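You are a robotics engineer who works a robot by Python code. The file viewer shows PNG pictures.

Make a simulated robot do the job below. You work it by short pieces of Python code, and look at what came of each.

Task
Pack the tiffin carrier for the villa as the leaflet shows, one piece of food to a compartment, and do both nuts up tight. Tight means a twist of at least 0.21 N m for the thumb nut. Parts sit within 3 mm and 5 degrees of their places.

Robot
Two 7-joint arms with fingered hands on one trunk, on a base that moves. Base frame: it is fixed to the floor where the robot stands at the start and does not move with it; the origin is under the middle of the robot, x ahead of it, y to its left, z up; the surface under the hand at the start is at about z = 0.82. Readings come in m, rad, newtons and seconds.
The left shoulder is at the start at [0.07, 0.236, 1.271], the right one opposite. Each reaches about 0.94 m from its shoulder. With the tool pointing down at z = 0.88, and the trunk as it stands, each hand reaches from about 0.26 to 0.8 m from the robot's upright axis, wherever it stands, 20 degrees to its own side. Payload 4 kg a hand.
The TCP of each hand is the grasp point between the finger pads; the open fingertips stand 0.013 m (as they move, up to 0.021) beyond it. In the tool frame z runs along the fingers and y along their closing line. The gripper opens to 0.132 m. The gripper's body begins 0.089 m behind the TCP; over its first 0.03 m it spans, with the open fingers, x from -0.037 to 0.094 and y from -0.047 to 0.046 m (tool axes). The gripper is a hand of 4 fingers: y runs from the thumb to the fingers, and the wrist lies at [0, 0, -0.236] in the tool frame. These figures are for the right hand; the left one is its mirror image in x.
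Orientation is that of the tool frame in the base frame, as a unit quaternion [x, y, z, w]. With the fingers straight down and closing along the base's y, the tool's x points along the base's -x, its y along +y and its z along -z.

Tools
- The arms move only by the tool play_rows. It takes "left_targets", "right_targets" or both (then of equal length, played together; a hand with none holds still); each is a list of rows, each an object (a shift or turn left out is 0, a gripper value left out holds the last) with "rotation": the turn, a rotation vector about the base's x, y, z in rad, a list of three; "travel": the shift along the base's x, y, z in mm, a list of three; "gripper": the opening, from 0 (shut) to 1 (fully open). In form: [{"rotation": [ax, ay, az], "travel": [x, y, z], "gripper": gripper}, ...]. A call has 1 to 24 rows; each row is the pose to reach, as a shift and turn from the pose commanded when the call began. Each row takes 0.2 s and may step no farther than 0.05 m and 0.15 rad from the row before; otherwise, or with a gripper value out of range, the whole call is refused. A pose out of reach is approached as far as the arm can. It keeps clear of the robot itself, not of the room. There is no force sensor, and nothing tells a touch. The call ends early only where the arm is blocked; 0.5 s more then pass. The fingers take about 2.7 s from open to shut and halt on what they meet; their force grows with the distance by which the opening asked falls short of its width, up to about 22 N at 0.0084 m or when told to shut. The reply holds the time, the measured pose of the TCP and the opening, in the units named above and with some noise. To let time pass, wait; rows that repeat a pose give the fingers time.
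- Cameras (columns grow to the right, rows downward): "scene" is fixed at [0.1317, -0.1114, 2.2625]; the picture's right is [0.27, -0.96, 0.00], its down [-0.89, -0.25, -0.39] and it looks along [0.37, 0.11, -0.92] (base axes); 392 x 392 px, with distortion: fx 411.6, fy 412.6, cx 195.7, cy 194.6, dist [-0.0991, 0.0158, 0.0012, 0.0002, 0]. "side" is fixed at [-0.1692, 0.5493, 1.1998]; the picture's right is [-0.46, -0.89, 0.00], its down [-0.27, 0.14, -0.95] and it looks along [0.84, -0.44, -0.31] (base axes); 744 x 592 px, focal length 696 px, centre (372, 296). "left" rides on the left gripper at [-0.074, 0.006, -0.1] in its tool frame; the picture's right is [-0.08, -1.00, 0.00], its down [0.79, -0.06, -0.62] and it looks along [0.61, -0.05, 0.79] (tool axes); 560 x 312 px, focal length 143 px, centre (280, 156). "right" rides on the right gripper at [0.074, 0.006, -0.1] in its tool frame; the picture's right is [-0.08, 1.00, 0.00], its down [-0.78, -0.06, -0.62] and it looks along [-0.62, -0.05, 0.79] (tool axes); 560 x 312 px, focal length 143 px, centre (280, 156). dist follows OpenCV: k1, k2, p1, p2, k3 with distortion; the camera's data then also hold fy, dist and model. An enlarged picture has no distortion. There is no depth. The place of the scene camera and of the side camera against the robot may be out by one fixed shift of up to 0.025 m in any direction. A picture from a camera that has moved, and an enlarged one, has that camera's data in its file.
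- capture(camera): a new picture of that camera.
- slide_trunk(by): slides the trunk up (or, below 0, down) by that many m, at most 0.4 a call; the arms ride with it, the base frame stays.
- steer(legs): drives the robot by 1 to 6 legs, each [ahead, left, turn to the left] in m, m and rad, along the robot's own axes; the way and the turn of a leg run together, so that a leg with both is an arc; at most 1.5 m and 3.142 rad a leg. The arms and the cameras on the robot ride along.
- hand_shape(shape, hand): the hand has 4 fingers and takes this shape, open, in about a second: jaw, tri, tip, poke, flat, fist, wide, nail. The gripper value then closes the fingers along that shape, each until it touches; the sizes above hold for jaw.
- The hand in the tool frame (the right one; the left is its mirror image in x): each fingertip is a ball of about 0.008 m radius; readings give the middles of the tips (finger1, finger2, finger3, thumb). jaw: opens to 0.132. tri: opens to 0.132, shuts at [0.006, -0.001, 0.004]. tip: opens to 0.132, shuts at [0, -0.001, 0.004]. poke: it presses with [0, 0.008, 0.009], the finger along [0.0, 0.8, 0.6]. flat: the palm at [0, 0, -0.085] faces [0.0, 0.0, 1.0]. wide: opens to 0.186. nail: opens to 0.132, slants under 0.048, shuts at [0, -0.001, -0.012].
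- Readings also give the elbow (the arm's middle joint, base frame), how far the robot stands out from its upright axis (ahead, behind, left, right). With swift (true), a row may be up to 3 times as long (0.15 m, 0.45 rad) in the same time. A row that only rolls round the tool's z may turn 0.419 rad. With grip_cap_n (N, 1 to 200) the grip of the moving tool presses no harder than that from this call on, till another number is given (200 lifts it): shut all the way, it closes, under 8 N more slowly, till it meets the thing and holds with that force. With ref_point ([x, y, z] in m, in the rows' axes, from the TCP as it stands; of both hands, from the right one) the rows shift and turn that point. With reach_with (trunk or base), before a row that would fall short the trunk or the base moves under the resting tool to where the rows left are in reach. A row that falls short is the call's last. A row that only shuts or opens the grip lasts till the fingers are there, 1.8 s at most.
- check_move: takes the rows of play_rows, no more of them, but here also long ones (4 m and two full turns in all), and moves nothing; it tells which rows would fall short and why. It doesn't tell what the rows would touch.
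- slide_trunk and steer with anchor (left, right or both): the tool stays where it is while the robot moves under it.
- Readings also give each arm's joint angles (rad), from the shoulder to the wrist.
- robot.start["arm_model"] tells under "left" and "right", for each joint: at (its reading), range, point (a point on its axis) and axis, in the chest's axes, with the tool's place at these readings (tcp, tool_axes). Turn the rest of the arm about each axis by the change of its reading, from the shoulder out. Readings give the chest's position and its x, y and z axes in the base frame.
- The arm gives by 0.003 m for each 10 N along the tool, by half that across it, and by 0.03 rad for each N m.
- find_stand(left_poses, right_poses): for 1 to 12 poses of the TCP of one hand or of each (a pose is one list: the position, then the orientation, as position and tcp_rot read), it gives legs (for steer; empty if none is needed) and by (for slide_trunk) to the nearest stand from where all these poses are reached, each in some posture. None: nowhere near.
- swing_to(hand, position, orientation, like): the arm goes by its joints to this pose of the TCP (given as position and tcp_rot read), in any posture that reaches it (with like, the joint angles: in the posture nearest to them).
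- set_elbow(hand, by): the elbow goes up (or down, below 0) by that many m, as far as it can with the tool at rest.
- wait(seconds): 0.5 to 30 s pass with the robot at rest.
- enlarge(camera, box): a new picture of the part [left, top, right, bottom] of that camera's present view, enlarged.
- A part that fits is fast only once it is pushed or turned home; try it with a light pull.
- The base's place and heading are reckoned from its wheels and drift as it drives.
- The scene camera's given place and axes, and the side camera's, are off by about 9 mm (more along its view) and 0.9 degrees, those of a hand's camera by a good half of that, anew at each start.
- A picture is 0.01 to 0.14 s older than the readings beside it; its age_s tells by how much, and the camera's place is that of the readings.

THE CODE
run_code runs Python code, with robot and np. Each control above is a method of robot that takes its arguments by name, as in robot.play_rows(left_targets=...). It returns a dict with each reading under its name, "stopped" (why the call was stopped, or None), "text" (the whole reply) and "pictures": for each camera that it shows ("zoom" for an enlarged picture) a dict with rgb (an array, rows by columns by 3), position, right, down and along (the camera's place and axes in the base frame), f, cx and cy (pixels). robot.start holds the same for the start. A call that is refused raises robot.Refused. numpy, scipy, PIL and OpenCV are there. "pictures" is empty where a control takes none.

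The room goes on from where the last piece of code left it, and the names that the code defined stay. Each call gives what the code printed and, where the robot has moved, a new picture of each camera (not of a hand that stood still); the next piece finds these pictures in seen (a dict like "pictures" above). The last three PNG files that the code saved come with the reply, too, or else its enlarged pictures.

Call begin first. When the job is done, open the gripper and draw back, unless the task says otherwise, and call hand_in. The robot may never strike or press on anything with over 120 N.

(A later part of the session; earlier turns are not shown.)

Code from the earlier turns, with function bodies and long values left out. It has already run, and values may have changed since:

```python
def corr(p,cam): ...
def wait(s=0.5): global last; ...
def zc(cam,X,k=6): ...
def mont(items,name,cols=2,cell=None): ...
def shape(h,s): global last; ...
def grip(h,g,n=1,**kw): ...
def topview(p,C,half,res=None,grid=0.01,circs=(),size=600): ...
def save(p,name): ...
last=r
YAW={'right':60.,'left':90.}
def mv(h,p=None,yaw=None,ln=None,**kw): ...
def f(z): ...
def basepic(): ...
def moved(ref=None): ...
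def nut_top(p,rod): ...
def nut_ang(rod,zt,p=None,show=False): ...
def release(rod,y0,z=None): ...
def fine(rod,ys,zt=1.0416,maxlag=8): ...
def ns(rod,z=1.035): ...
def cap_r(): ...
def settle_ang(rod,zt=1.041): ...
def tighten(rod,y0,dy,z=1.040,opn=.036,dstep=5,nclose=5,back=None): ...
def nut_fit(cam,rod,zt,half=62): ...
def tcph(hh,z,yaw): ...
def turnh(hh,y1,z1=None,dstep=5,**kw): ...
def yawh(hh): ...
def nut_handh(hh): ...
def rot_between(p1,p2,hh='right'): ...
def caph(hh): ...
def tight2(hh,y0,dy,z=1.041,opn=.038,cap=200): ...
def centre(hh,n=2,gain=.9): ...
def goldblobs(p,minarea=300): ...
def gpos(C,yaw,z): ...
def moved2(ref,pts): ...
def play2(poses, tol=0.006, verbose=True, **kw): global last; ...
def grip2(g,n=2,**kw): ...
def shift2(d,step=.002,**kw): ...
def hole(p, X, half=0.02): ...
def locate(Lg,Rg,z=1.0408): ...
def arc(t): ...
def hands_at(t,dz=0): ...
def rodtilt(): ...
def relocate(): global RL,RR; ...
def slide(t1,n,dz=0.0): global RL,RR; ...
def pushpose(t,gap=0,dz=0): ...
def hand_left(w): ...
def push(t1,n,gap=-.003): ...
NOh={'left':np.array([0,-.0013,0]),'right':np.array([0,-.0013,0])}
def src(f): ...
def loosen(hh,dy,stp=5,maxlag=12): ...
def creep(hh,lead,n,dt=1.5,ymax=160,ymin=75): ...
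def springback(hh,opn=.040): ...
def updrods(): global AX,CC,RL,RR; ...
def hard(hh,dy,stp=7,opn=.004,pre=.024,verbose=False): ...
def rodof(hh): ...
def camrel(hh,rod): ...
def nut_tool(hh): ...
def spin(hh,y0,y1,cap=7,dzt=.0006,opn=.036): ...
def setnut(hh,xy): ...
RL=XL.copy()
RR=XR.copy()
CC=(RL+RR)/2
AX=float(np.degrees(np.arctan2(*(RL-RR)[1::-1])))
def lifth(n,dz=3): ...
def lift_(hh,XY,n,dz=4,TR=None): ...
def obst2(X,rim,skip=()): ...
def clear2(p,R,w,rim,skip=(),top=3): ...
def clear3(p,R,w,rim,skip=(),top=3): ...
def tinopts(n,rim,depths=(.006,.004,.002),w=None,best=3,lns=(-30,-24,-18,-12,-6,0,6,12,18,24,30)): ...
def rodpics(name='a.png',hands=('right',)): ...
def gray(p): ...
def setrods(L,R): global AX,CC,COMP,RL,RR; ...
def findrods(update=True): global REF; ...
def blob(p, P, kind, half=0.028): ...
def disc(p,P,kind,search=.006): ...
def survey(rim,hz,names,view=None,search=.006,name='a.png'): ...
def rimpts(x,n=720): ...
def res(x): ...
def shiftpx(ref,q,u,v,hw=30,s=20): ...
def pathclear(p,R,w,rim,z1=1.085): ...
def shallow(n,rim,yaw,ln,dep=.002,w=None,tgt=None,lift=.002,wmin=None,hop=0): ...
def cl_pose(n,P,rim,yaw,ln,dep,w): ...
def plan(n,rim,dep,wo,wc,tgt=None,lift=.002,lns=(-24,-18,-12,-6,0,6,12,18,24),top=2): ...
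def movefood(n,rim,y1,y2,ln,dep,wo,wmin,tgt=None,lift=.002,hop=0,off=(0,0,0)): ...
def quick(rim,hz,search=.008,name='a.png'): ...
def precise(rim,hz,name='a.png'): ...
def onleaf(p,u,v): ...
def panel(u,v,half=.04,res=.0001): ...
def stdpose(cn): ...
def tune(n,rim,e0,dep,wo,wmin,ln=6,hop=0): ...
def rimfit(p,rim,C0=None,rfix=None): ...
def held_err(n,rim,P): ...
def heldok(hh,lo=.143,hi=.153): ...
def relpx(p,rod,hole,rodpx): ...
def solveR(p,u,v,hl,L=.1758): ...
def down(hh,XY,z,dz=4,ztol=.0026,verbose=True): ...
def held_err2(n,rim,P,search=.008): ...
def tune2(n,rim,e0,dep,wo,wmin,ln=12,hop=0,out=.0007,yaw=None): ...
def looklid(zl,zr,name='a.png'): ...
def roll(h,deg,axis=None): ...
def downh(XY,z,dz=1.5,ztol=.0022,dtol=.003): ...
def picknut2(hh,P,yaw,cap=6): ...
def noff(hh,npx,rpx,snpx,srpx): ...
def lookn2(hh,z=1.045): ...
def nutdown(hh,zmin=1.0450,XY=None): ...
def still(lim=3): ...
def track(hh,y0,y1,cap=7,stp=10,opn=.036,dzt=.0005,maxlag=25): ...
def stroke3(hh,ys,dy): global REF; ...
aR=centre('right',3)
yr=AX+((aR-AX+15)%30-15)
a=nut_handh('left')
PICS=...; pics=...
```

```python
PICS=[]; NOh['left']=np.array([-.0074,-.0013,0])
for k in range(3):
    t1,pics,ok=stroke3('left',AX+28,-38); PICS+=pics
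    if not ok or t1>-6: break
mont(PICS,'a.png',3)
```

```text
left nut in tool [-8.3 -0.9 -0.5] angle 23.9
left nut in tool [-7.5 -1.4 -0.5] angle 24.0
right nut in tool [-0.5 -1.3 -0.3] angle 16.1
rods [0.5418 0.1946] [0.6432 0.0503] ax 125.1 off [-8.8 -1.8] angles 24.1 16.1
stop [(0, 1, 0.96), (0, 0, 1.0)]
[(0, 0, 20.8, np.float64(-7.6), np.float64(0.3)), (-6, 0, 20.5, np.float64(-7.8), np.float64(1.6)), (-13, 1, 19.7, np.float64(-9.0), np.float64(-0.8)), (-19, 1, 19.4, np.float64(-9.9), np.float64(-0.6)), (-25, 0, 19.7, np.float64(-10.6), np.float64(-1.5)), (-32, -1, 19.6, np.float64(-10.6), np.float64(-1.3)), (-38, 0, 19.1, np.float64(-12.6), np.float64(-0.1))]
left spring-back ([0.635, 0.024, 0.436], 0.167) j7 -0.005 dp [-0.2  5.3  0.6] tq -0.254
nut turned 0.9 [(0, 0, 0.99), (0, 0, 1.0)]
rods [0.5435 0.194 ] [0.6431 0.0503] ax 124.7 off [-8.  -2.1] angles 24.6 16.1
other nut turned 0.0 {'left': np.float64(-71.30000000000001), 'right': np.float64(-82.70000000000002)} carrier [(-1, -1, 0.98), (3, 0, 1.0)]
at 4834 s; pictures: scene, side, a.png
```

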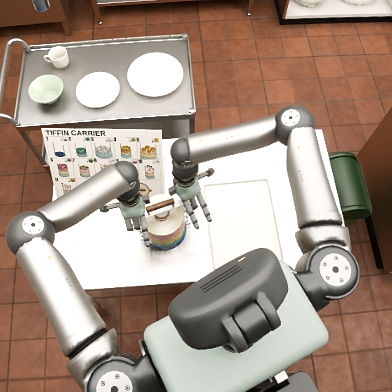

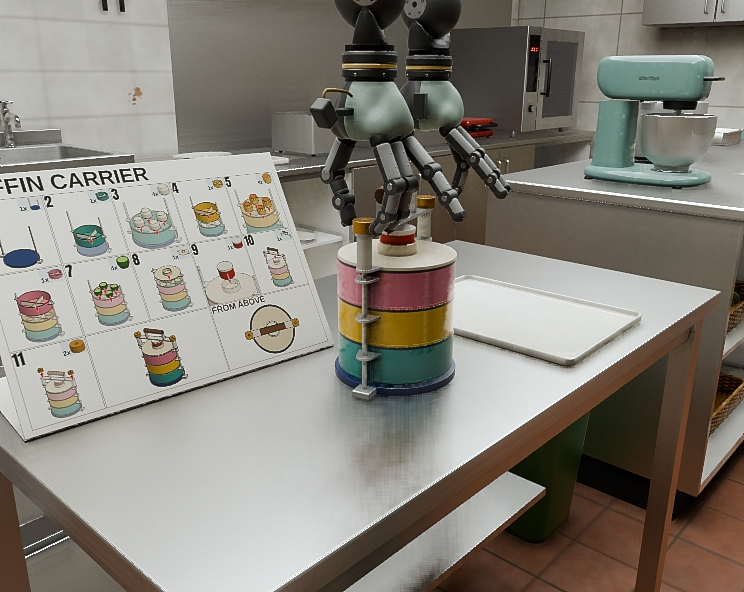

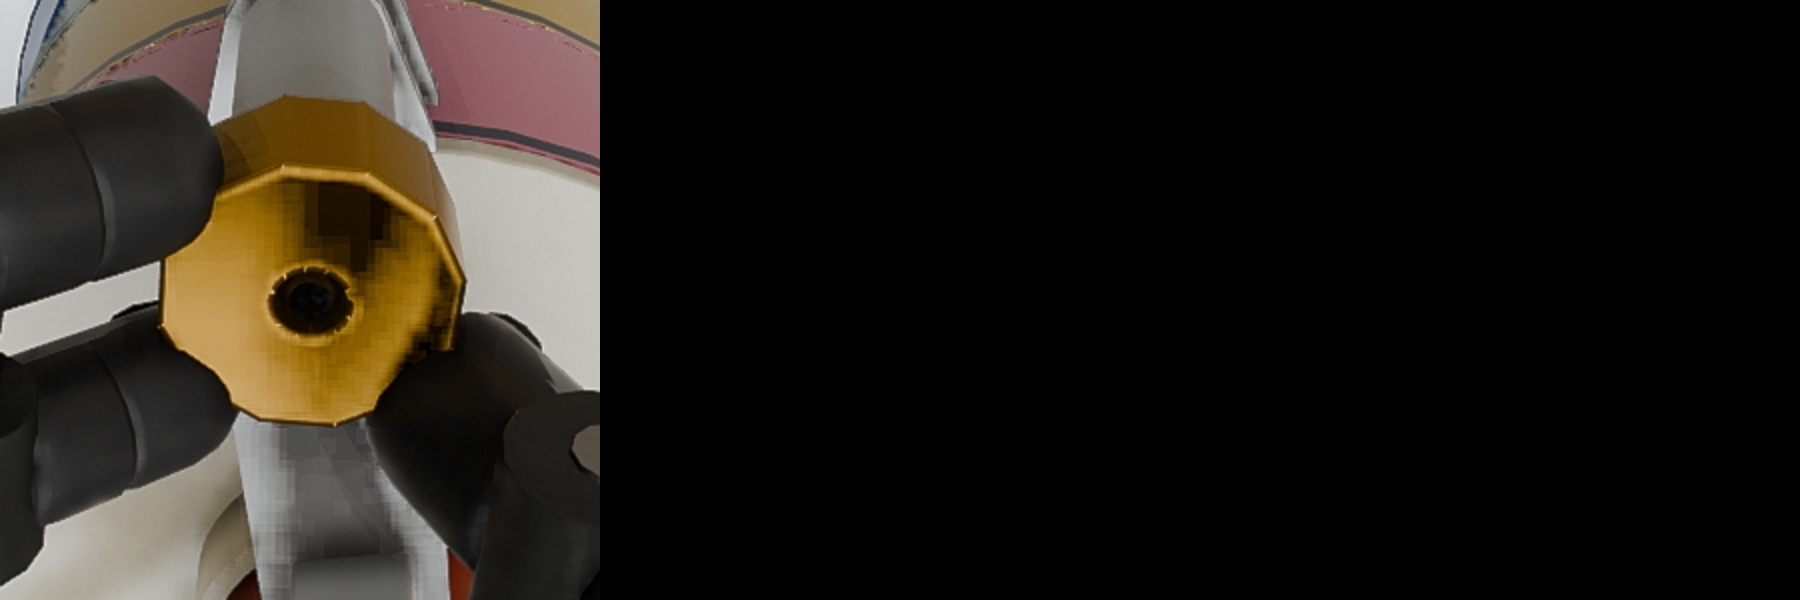

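```python
PICS=[]; NOh['left']=np.array([-.0066,-.0013,0])
turnh('left',YAW['left'],1.0398)
for k in range(2):
    a=nut_fit('left',RL,1.0408,45)[0]; ys=AX+14+((a-25-(AX+14))%30); print('start yaw',ys)
    t1,pics,ok=stroke3('left',ys,-32); PICS+=pics
    if not ok or t1>-4: break
mont(PICS,'a.png',2)
```

```text
start yaw 149.9
left nut in tool [-6.6 -1.9 -1.5] angle 23.8
left nut in tool [-6.5 -0.9 -1.5] angle 23.9
right nut in tool [-0.7 -1.2 -0.3] angle 16.1
right nut in tool [ 0.1 -1.4 -0.3] angle 15.8
rods [0.5427 0.193 ] [0.6414 0.0506] ax 124.7 off [-9.2 -2.4] angles 24.0 15.8
[(0, 1, 17.6, np.float64(-7.9), np.float64(1.0)), (-6, 0, 17.0, np.float64(-7.8), np.float64(0.2)), (-13, 2, 16.3, np.float64(-8.4), np.float64(1.0)), (-19, 1, 16.3, np.float64(-9.1), np.float64(1.7)), (-26, 1, 15.0, np.float64(-10.0), np.float64(0.3)), (-32, -5, 15.2, np.float64(-10.2), np.float64(0.4))]
left spring-back ([0.596, -0.007, -0.213], 0.094) j7 -0.007 dp [-2.3  3.5  0.4] tq 0.124
nut turned -4.0 [(-2, 0, 0.98), (1, 1, 1.0)]
rods [0.5427 0.193 ] [0.6399 0.0499] ax 124.2 off [-10.   -2.8] angles 20.0 15.4
other nut turned -0.4 {'left': np.float64(-75.30000000000001), 'right': np.float64(-82.70000000000002)} carrier [(-3, -1, 0.96), (4, 1, 1.0)]
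start yaw 145.0
left nut in tool [-6.7 -1.7 -1.5] angle 19.6
right nut in tool [-0.6  0.2 -0.3] angle 15.3
right nut in tool [ 0.8 -1.1 -0.3] angle 15.2
right nut in tool [-0.3 -1.3 -0.3] angle 15.3
rods [0.5428 0.1951] [0.6411 0.0501] ax 124.1 off [-9.3 -1.6] angles 19.6 15.3
[(0, 0, 21.2, np.float64(-7.0), np.float64(-0.7)), (-6, 0, 20.8, np.float64(-7.7), np.float64(0.0)), (-13, 0, 20.4, np.float64(-8.5), np.float64(-0.1)), (-19, 0, 20.0, np.float64(-8.8), np.float64(-0.7)), (-26, 0, 19.9, np.float64(-8.8), np.float64(-0.7)), (-32, -1, 19.3, np.float64(-9.4), np.float64(-0.1))]
left spring-back ([0.579, 0.071, -0.967], 0.112) j7 -0.011 dp [-2.2  1.6  0.9] tq 0.563
nut turned 0.1 [(0, 0, 0.97), (0, 0, 1.0)]
rods [0.5415 0.1956] [0.6411 0.0503] ax 124.4 off [-9.9 -1.2] angles 19.7 15.6
other nut turned 0.3 {'left': np.float64(-75.20000000000002), 'right': np.float64(-82.70000000000002)} carrier [(-2, 0, 0.96), (4, 1, 1.0)]
at 4866 s; pictures: scene, side, a.png
```

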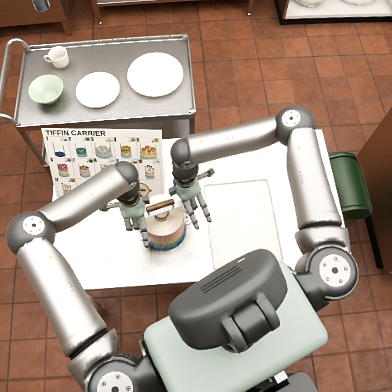

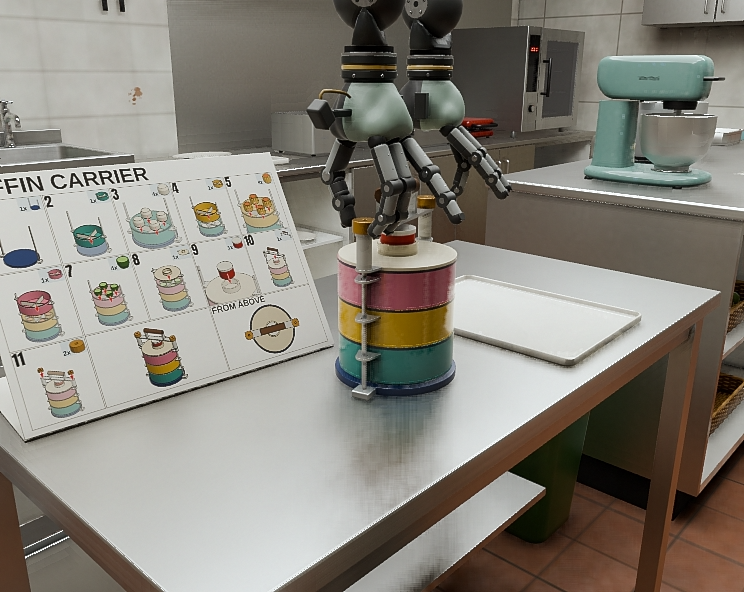

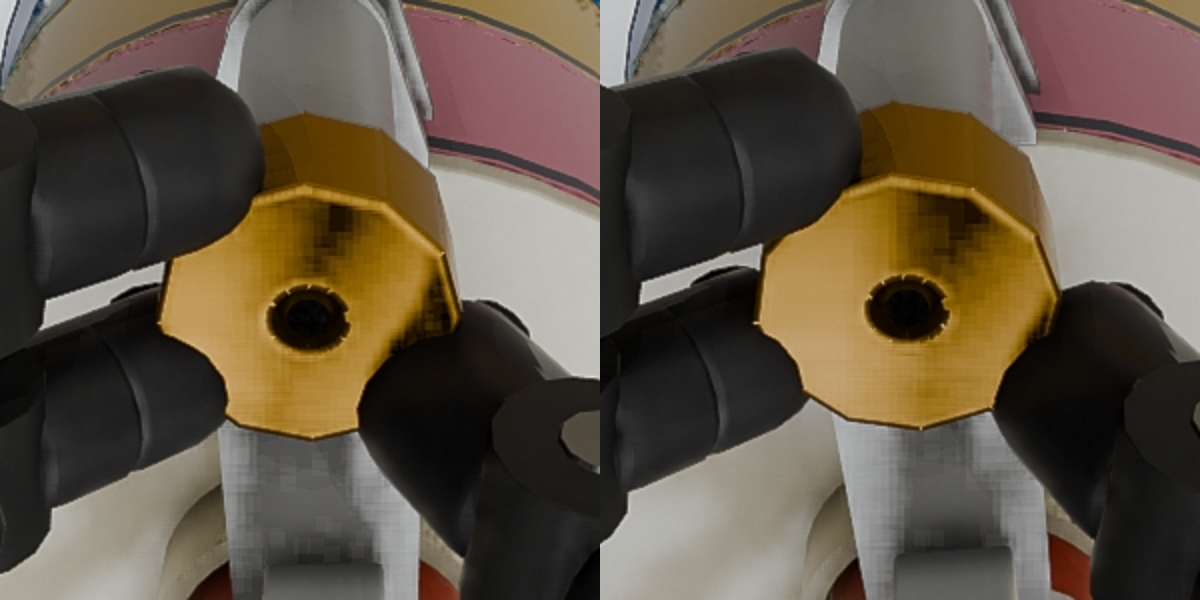

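```python
turnh('left',AX,dstep=8); turnh('left',AX,1.07); shape('left','tip'); grip('left',.042/.132,2,grip_cap_n=200)
NOh['left']=np.array([0,-.0013,0]); turnh('left',AX,1.07); turnh('left',AX,1.041); wait(.5); aL=centre('left',3)
yl=AX+((aL-AX+15)%30-15); turnh('left',yl); wait(.5); centre('left',2)
turnh('right',YAW['right'],1.07); shape('right','jaw'); grip('right',.042/.132,2)
NOh['right']=np.array([-.0069,-.0013,0]); turnh('right',AX+24,1.07,dstep=8); turnh('right',AX+24,1.0415); wait(.5); centre('right',3)
t1,pics,ok=stroke3('right',AX+24,-35)
mont(pics,'a.png',1)
```

```text
left nut in tool [ 0.1 -1.9 -0.3] angle 19.8
left nut in tool [ 0.8 -1.6 -0.3] angle 19.6
left nut in tool [-0.2 -1.3 -0.3] angle 19.2
right nut in tool [-7.4 -1.6  0.2] angle 15.6
right nut in tool [-7.4 -1.4  0.2] angle 15.6
left nut in tool [-0.3 -1.3 -0.3] angle 19.2
rods [0.5418 0.1948] [0.6418 0.0495] ax 124.5 off [-9.4 -2.1] angles 19.2 15.6
stop [(-1, -1, 0.98), (1, 0, 1.0)]
[(0, 0, 22.0, np.float64(-8.5), np.float64(0.3)), (-7, -1, 18.3, np.float64(-9.6), np.float64(0.0)), (-14, -2, 16.3, np.float64(-10.3), np.float64(0.7)), (-21, -1, 15.7, np.float64(-11.5), np.float64(1.6))]
right spring-back ([0.329, -0.385, -0.129], 0.29) j7 0.019 dp [-2.5  3.5 -1.7] tq 0.075
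nut turned -0.2 [(-1, -1, 0.98), (1, 0, 1.0)]
rods [0.5424 0.1948] [0.6406 0.0494] ax 124.0 off [-9.8 -2.1] angles 19.1 15.2
other nut turned -0.1 {'left': np.float64(-75.20000000000002), 'right': np.float64(-82.90000000000002)} carrier [(-3, -1, 0.96), (6, 1, 1.0)]
at 4895 s; pictures: scene, right, left, side, a.png
```

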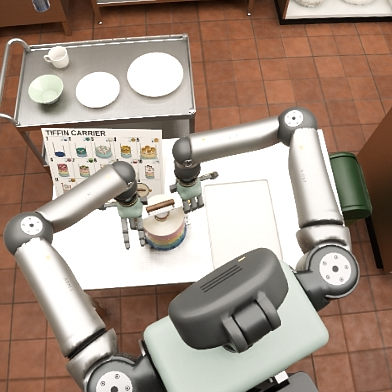

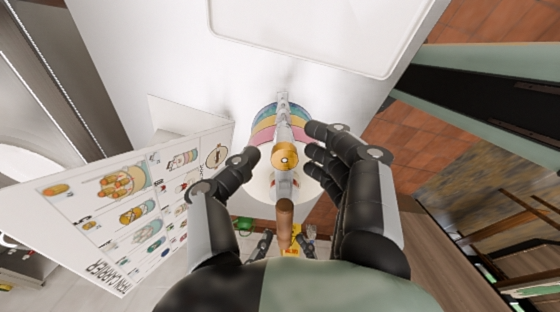

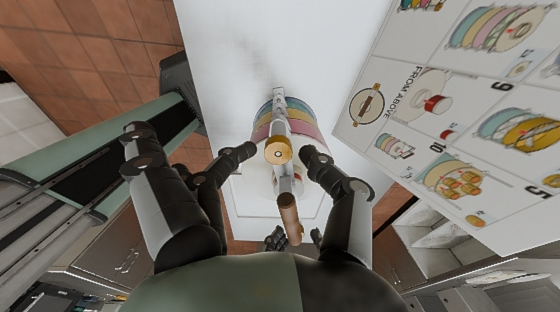

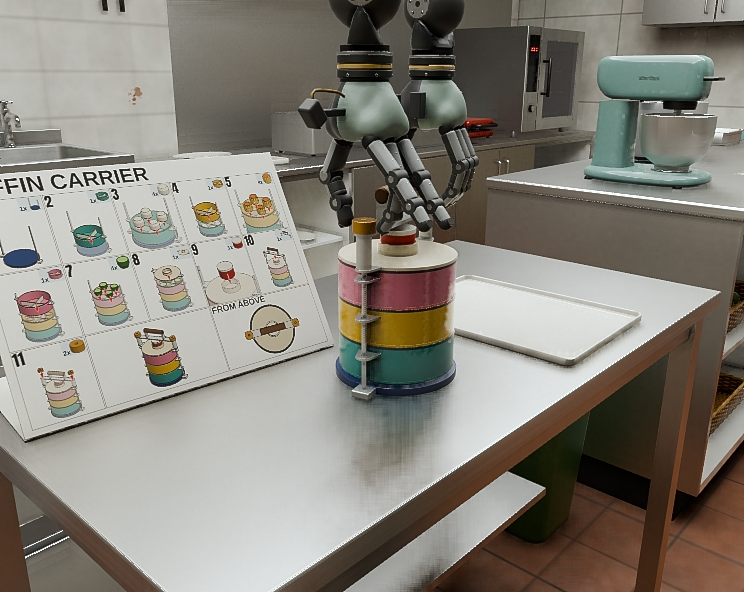

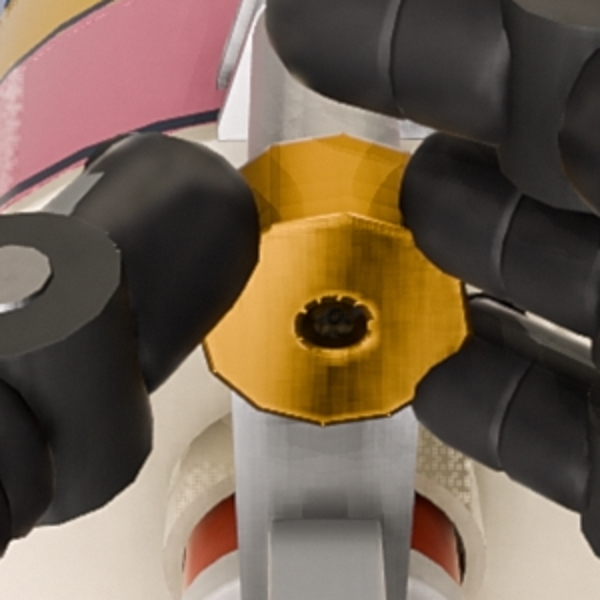

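```python
NOh['right']=np.array([-.0065,-.0013,0])
a=nut_fit('right',RR,1.0408,45)[0]; ys=AX+12+((a-8-(AX+12))%30); print('start yaw',ys,AX)
t1,pics,ok=stroke3('right',ys,-30)
mont(pics,'a.png',1)
```

```text
start yaw 156.9 124.03964859035362
right nut in tool [-7.4 -1.1  0.2] angle 15.1
right nut in tool [-6.7 -1.4  0.2] angle 15.2
left nut in tool [-0.  -1.7 -0.3] angle 18.6
rods [0.5424 0.1947] [0.6396 0.048 ] ax 123.5 off [-10.2  -2.8] angles 18.6 15.2
stop [(-2, -1, 0.97), (3, -2, 0.99)]
[(0, 0, 20.8, np.float64(-7.2), np.float64(-0.2)), (-6, -1, 18.3, np.float64(-7.3), np.float64(0.0)), (-12, -3, 18.0, np.float64(-7.6), np.float64(-0.5)), (-18, -3, 17.8, np.float64(-9.3), np.float64(0.2)), (-24, -4, 17.3, np.float64(-10.2), np.float64(1.1)), (-30, -4, 16.6, np.float64(-11.5), np.float64(0.6))]
right spring-back ([-0.113, -0.2, -0.924], 0.337) j7 0.011 dp [-1.6  5.4 -0.7] tq 0.538
nut turned -2.5 [(-2, -2, 0.97), (3, -1, 1.0)]
rods [0.5438 0.1945] [0.6376 0.049 ] ax 122.8 off [-10.6  -2.5] angles 17.5 12.2
other nut turned -1.1 {'left': np.float64(-75.20000000000002), 'right': np.float64(-85.40000000000002)} carrier [(-5, -3, 0.93), (9, 0, 1.0)]
at 4908 s; pictures: scene, side, a.png
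```

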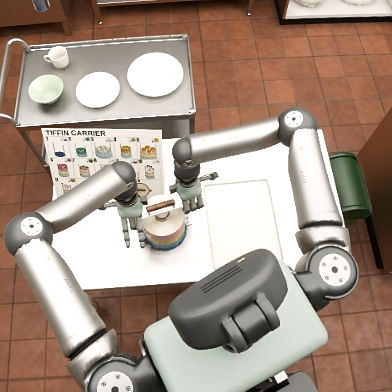

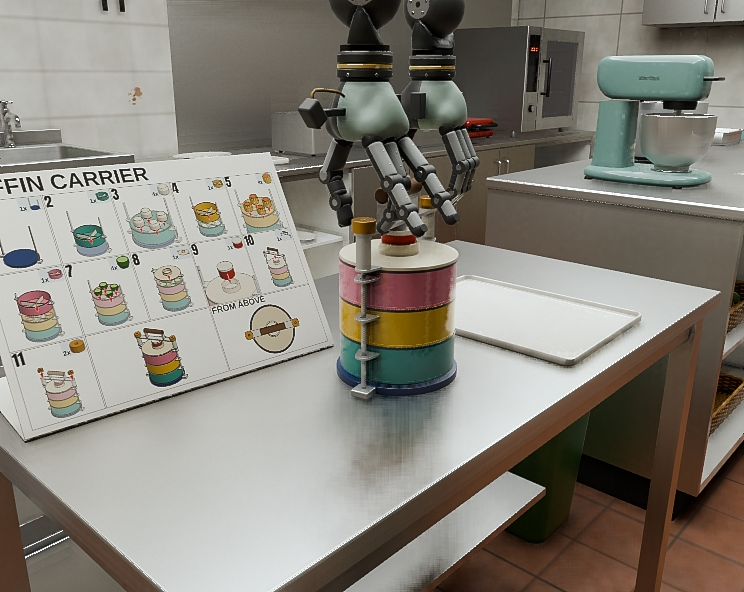

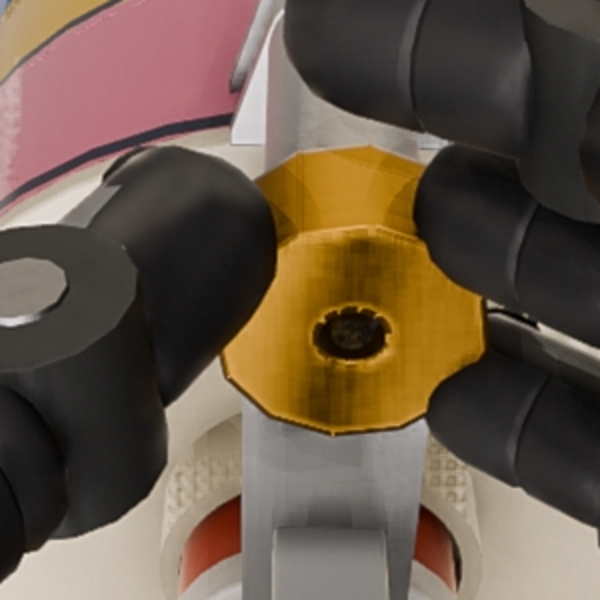

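```python
REF=basepic()
turnh('right',YAW['right'],1.07); turnh('left',YAW['left'],1.07)
turnh('right',YAW['right'],1.13); turnh('left',YAW['left'],1.13); print(moved())
wait(.5); print(updrods())
mv('left',[.42,.42,1.17],90,0,verbose=False); mv('right',[.76,-.12,1.16],AX,0,verbose=False)
shape('left','jaw'); grip('left',1,2); grip('right',1,2); wait(2); print(moved(),last['left_grip_width'],last['right_grip_width'])
rl,pl=ns(RL,1.036); rr,pr=ns(RR,1.036); print(rl,rr)
C=np.r_[CC[:2],.95]
save(zc('side',C,2.2),'a.png')
Ct=np.r_[CC[:2],1.0]; save(topview(zc('scene',Ct,4.5),np.r_[CC[:2],1.041],.12,size=720),'b.png')
s0=corr(robot.start['pictures']['scene'],'scene'); sc=corr(robot.capture(camera='scene')['pictures']['scene'],'scene'); Cm=np.array([.68,0,.8205])
mont([topview(s0,Cm,.6,size=800,grid=.1),topview(sc,Cm,.6,size=800,grid=.1)],'c.png')
```

```text
[(0, 0, 1.0), (0, 0, 1.0)]
rods [0.5433 0.193 ] [0.6384 0.0461] ax 122.9 off [-10.4  -4.6] angles 17.8 12.1
(17.8, 12.1)
[(0, 0, 1.0), (0, 0, 1.0)] 0.1308 0.1319
{'z': 1026.82, 'x': -0.57, 'w': 26.0, 'top': 1041.166} {'z': 1027.23, 'x': 0.2, 'w': 25.7, 'top': 1041.254}
at 4929 s; pictures: scene, right, left, side, a.png, b.png, c.png
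```

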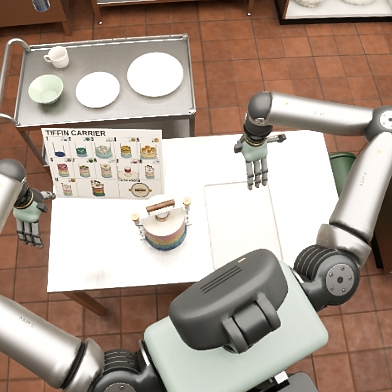

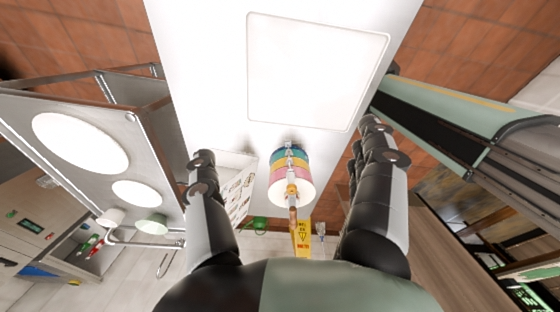

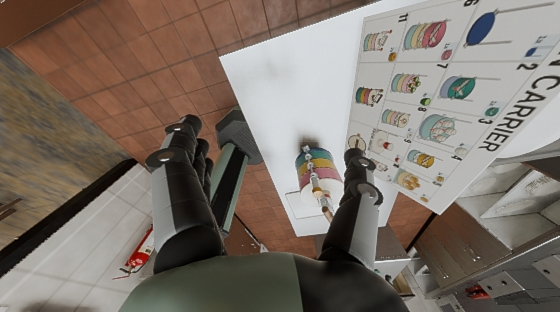

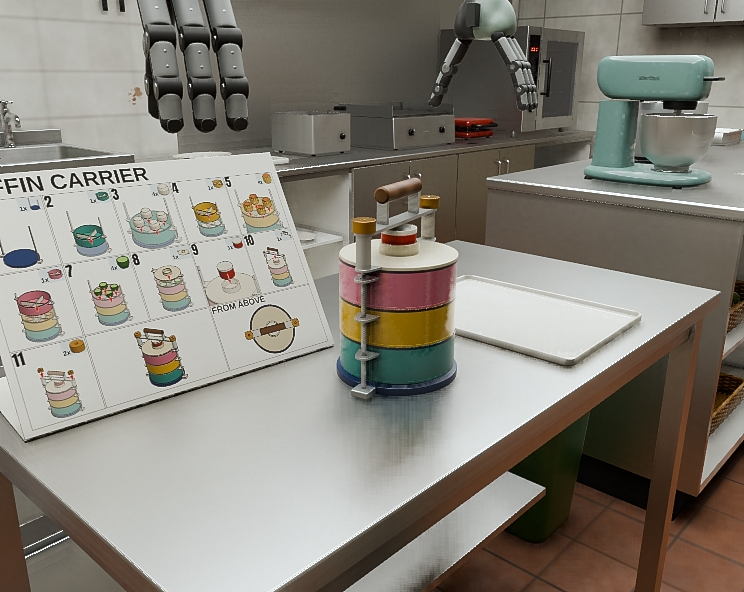

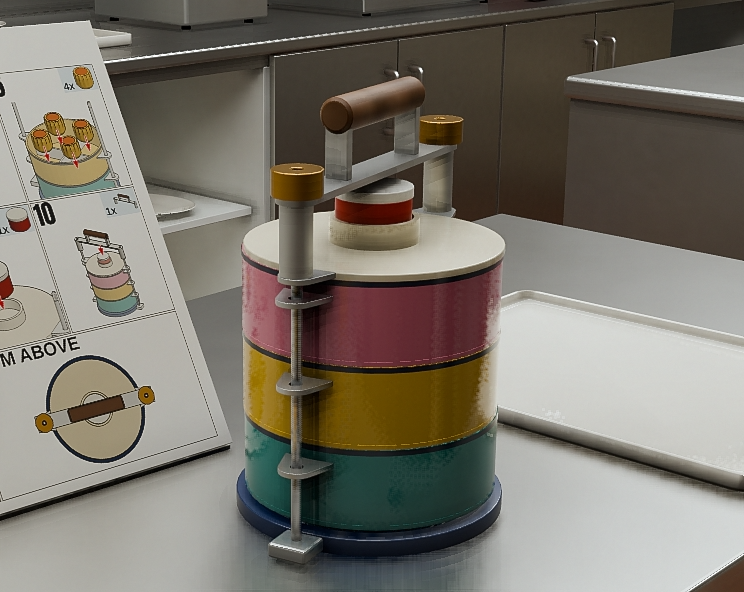

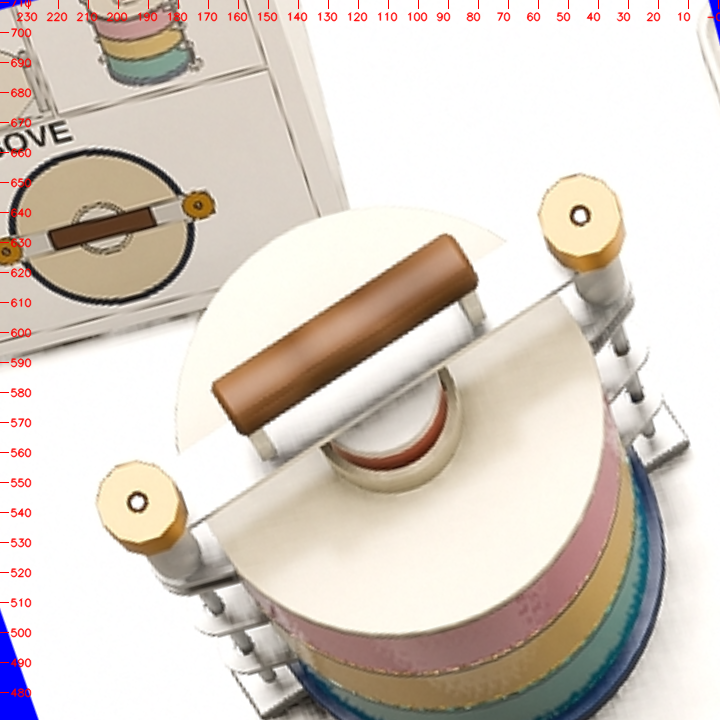

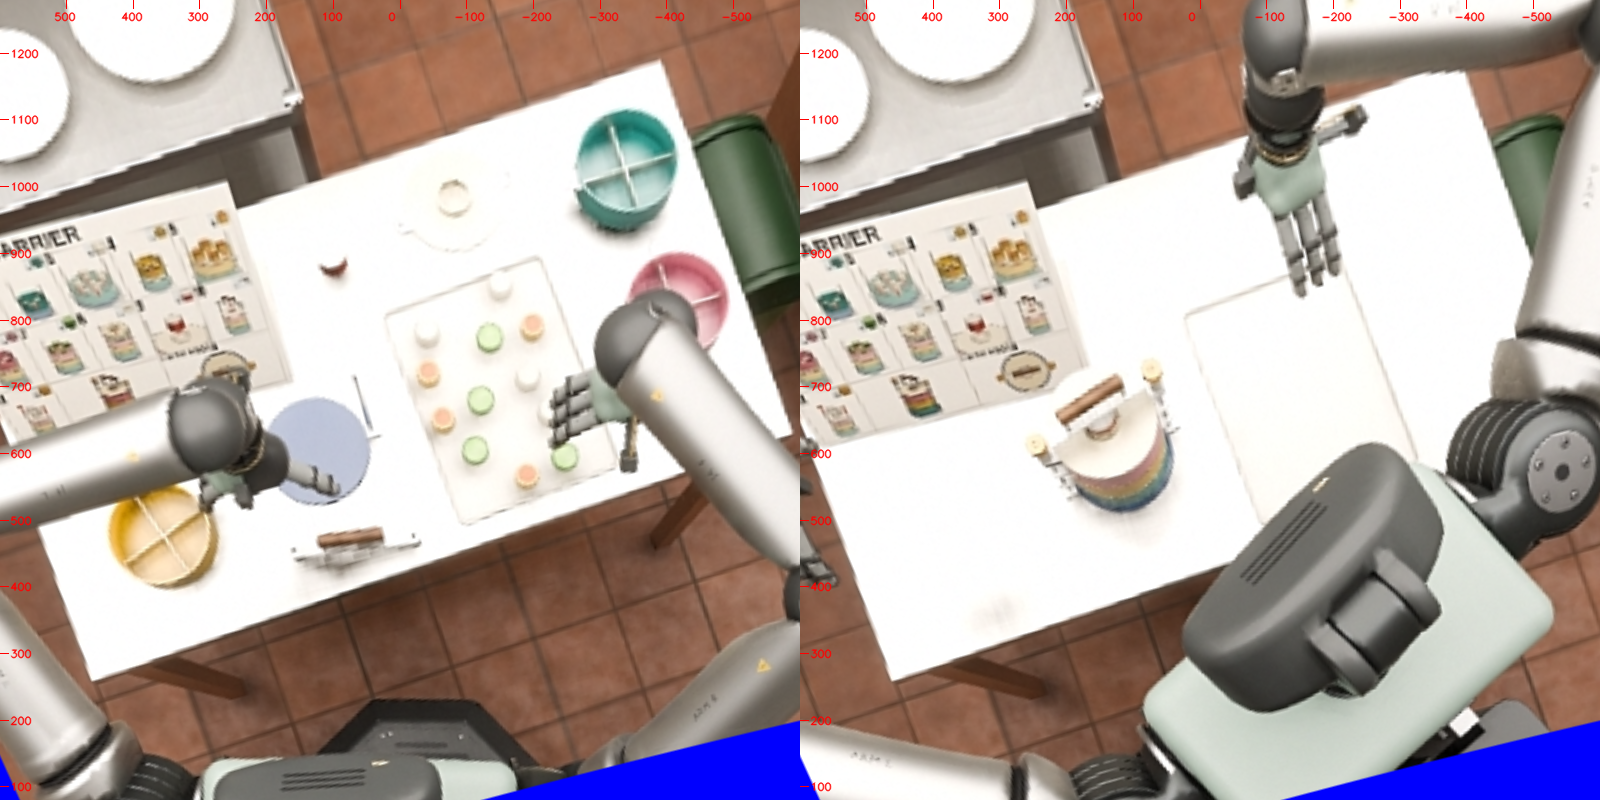

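Request:
hand_in()

```text
Handed in.
```

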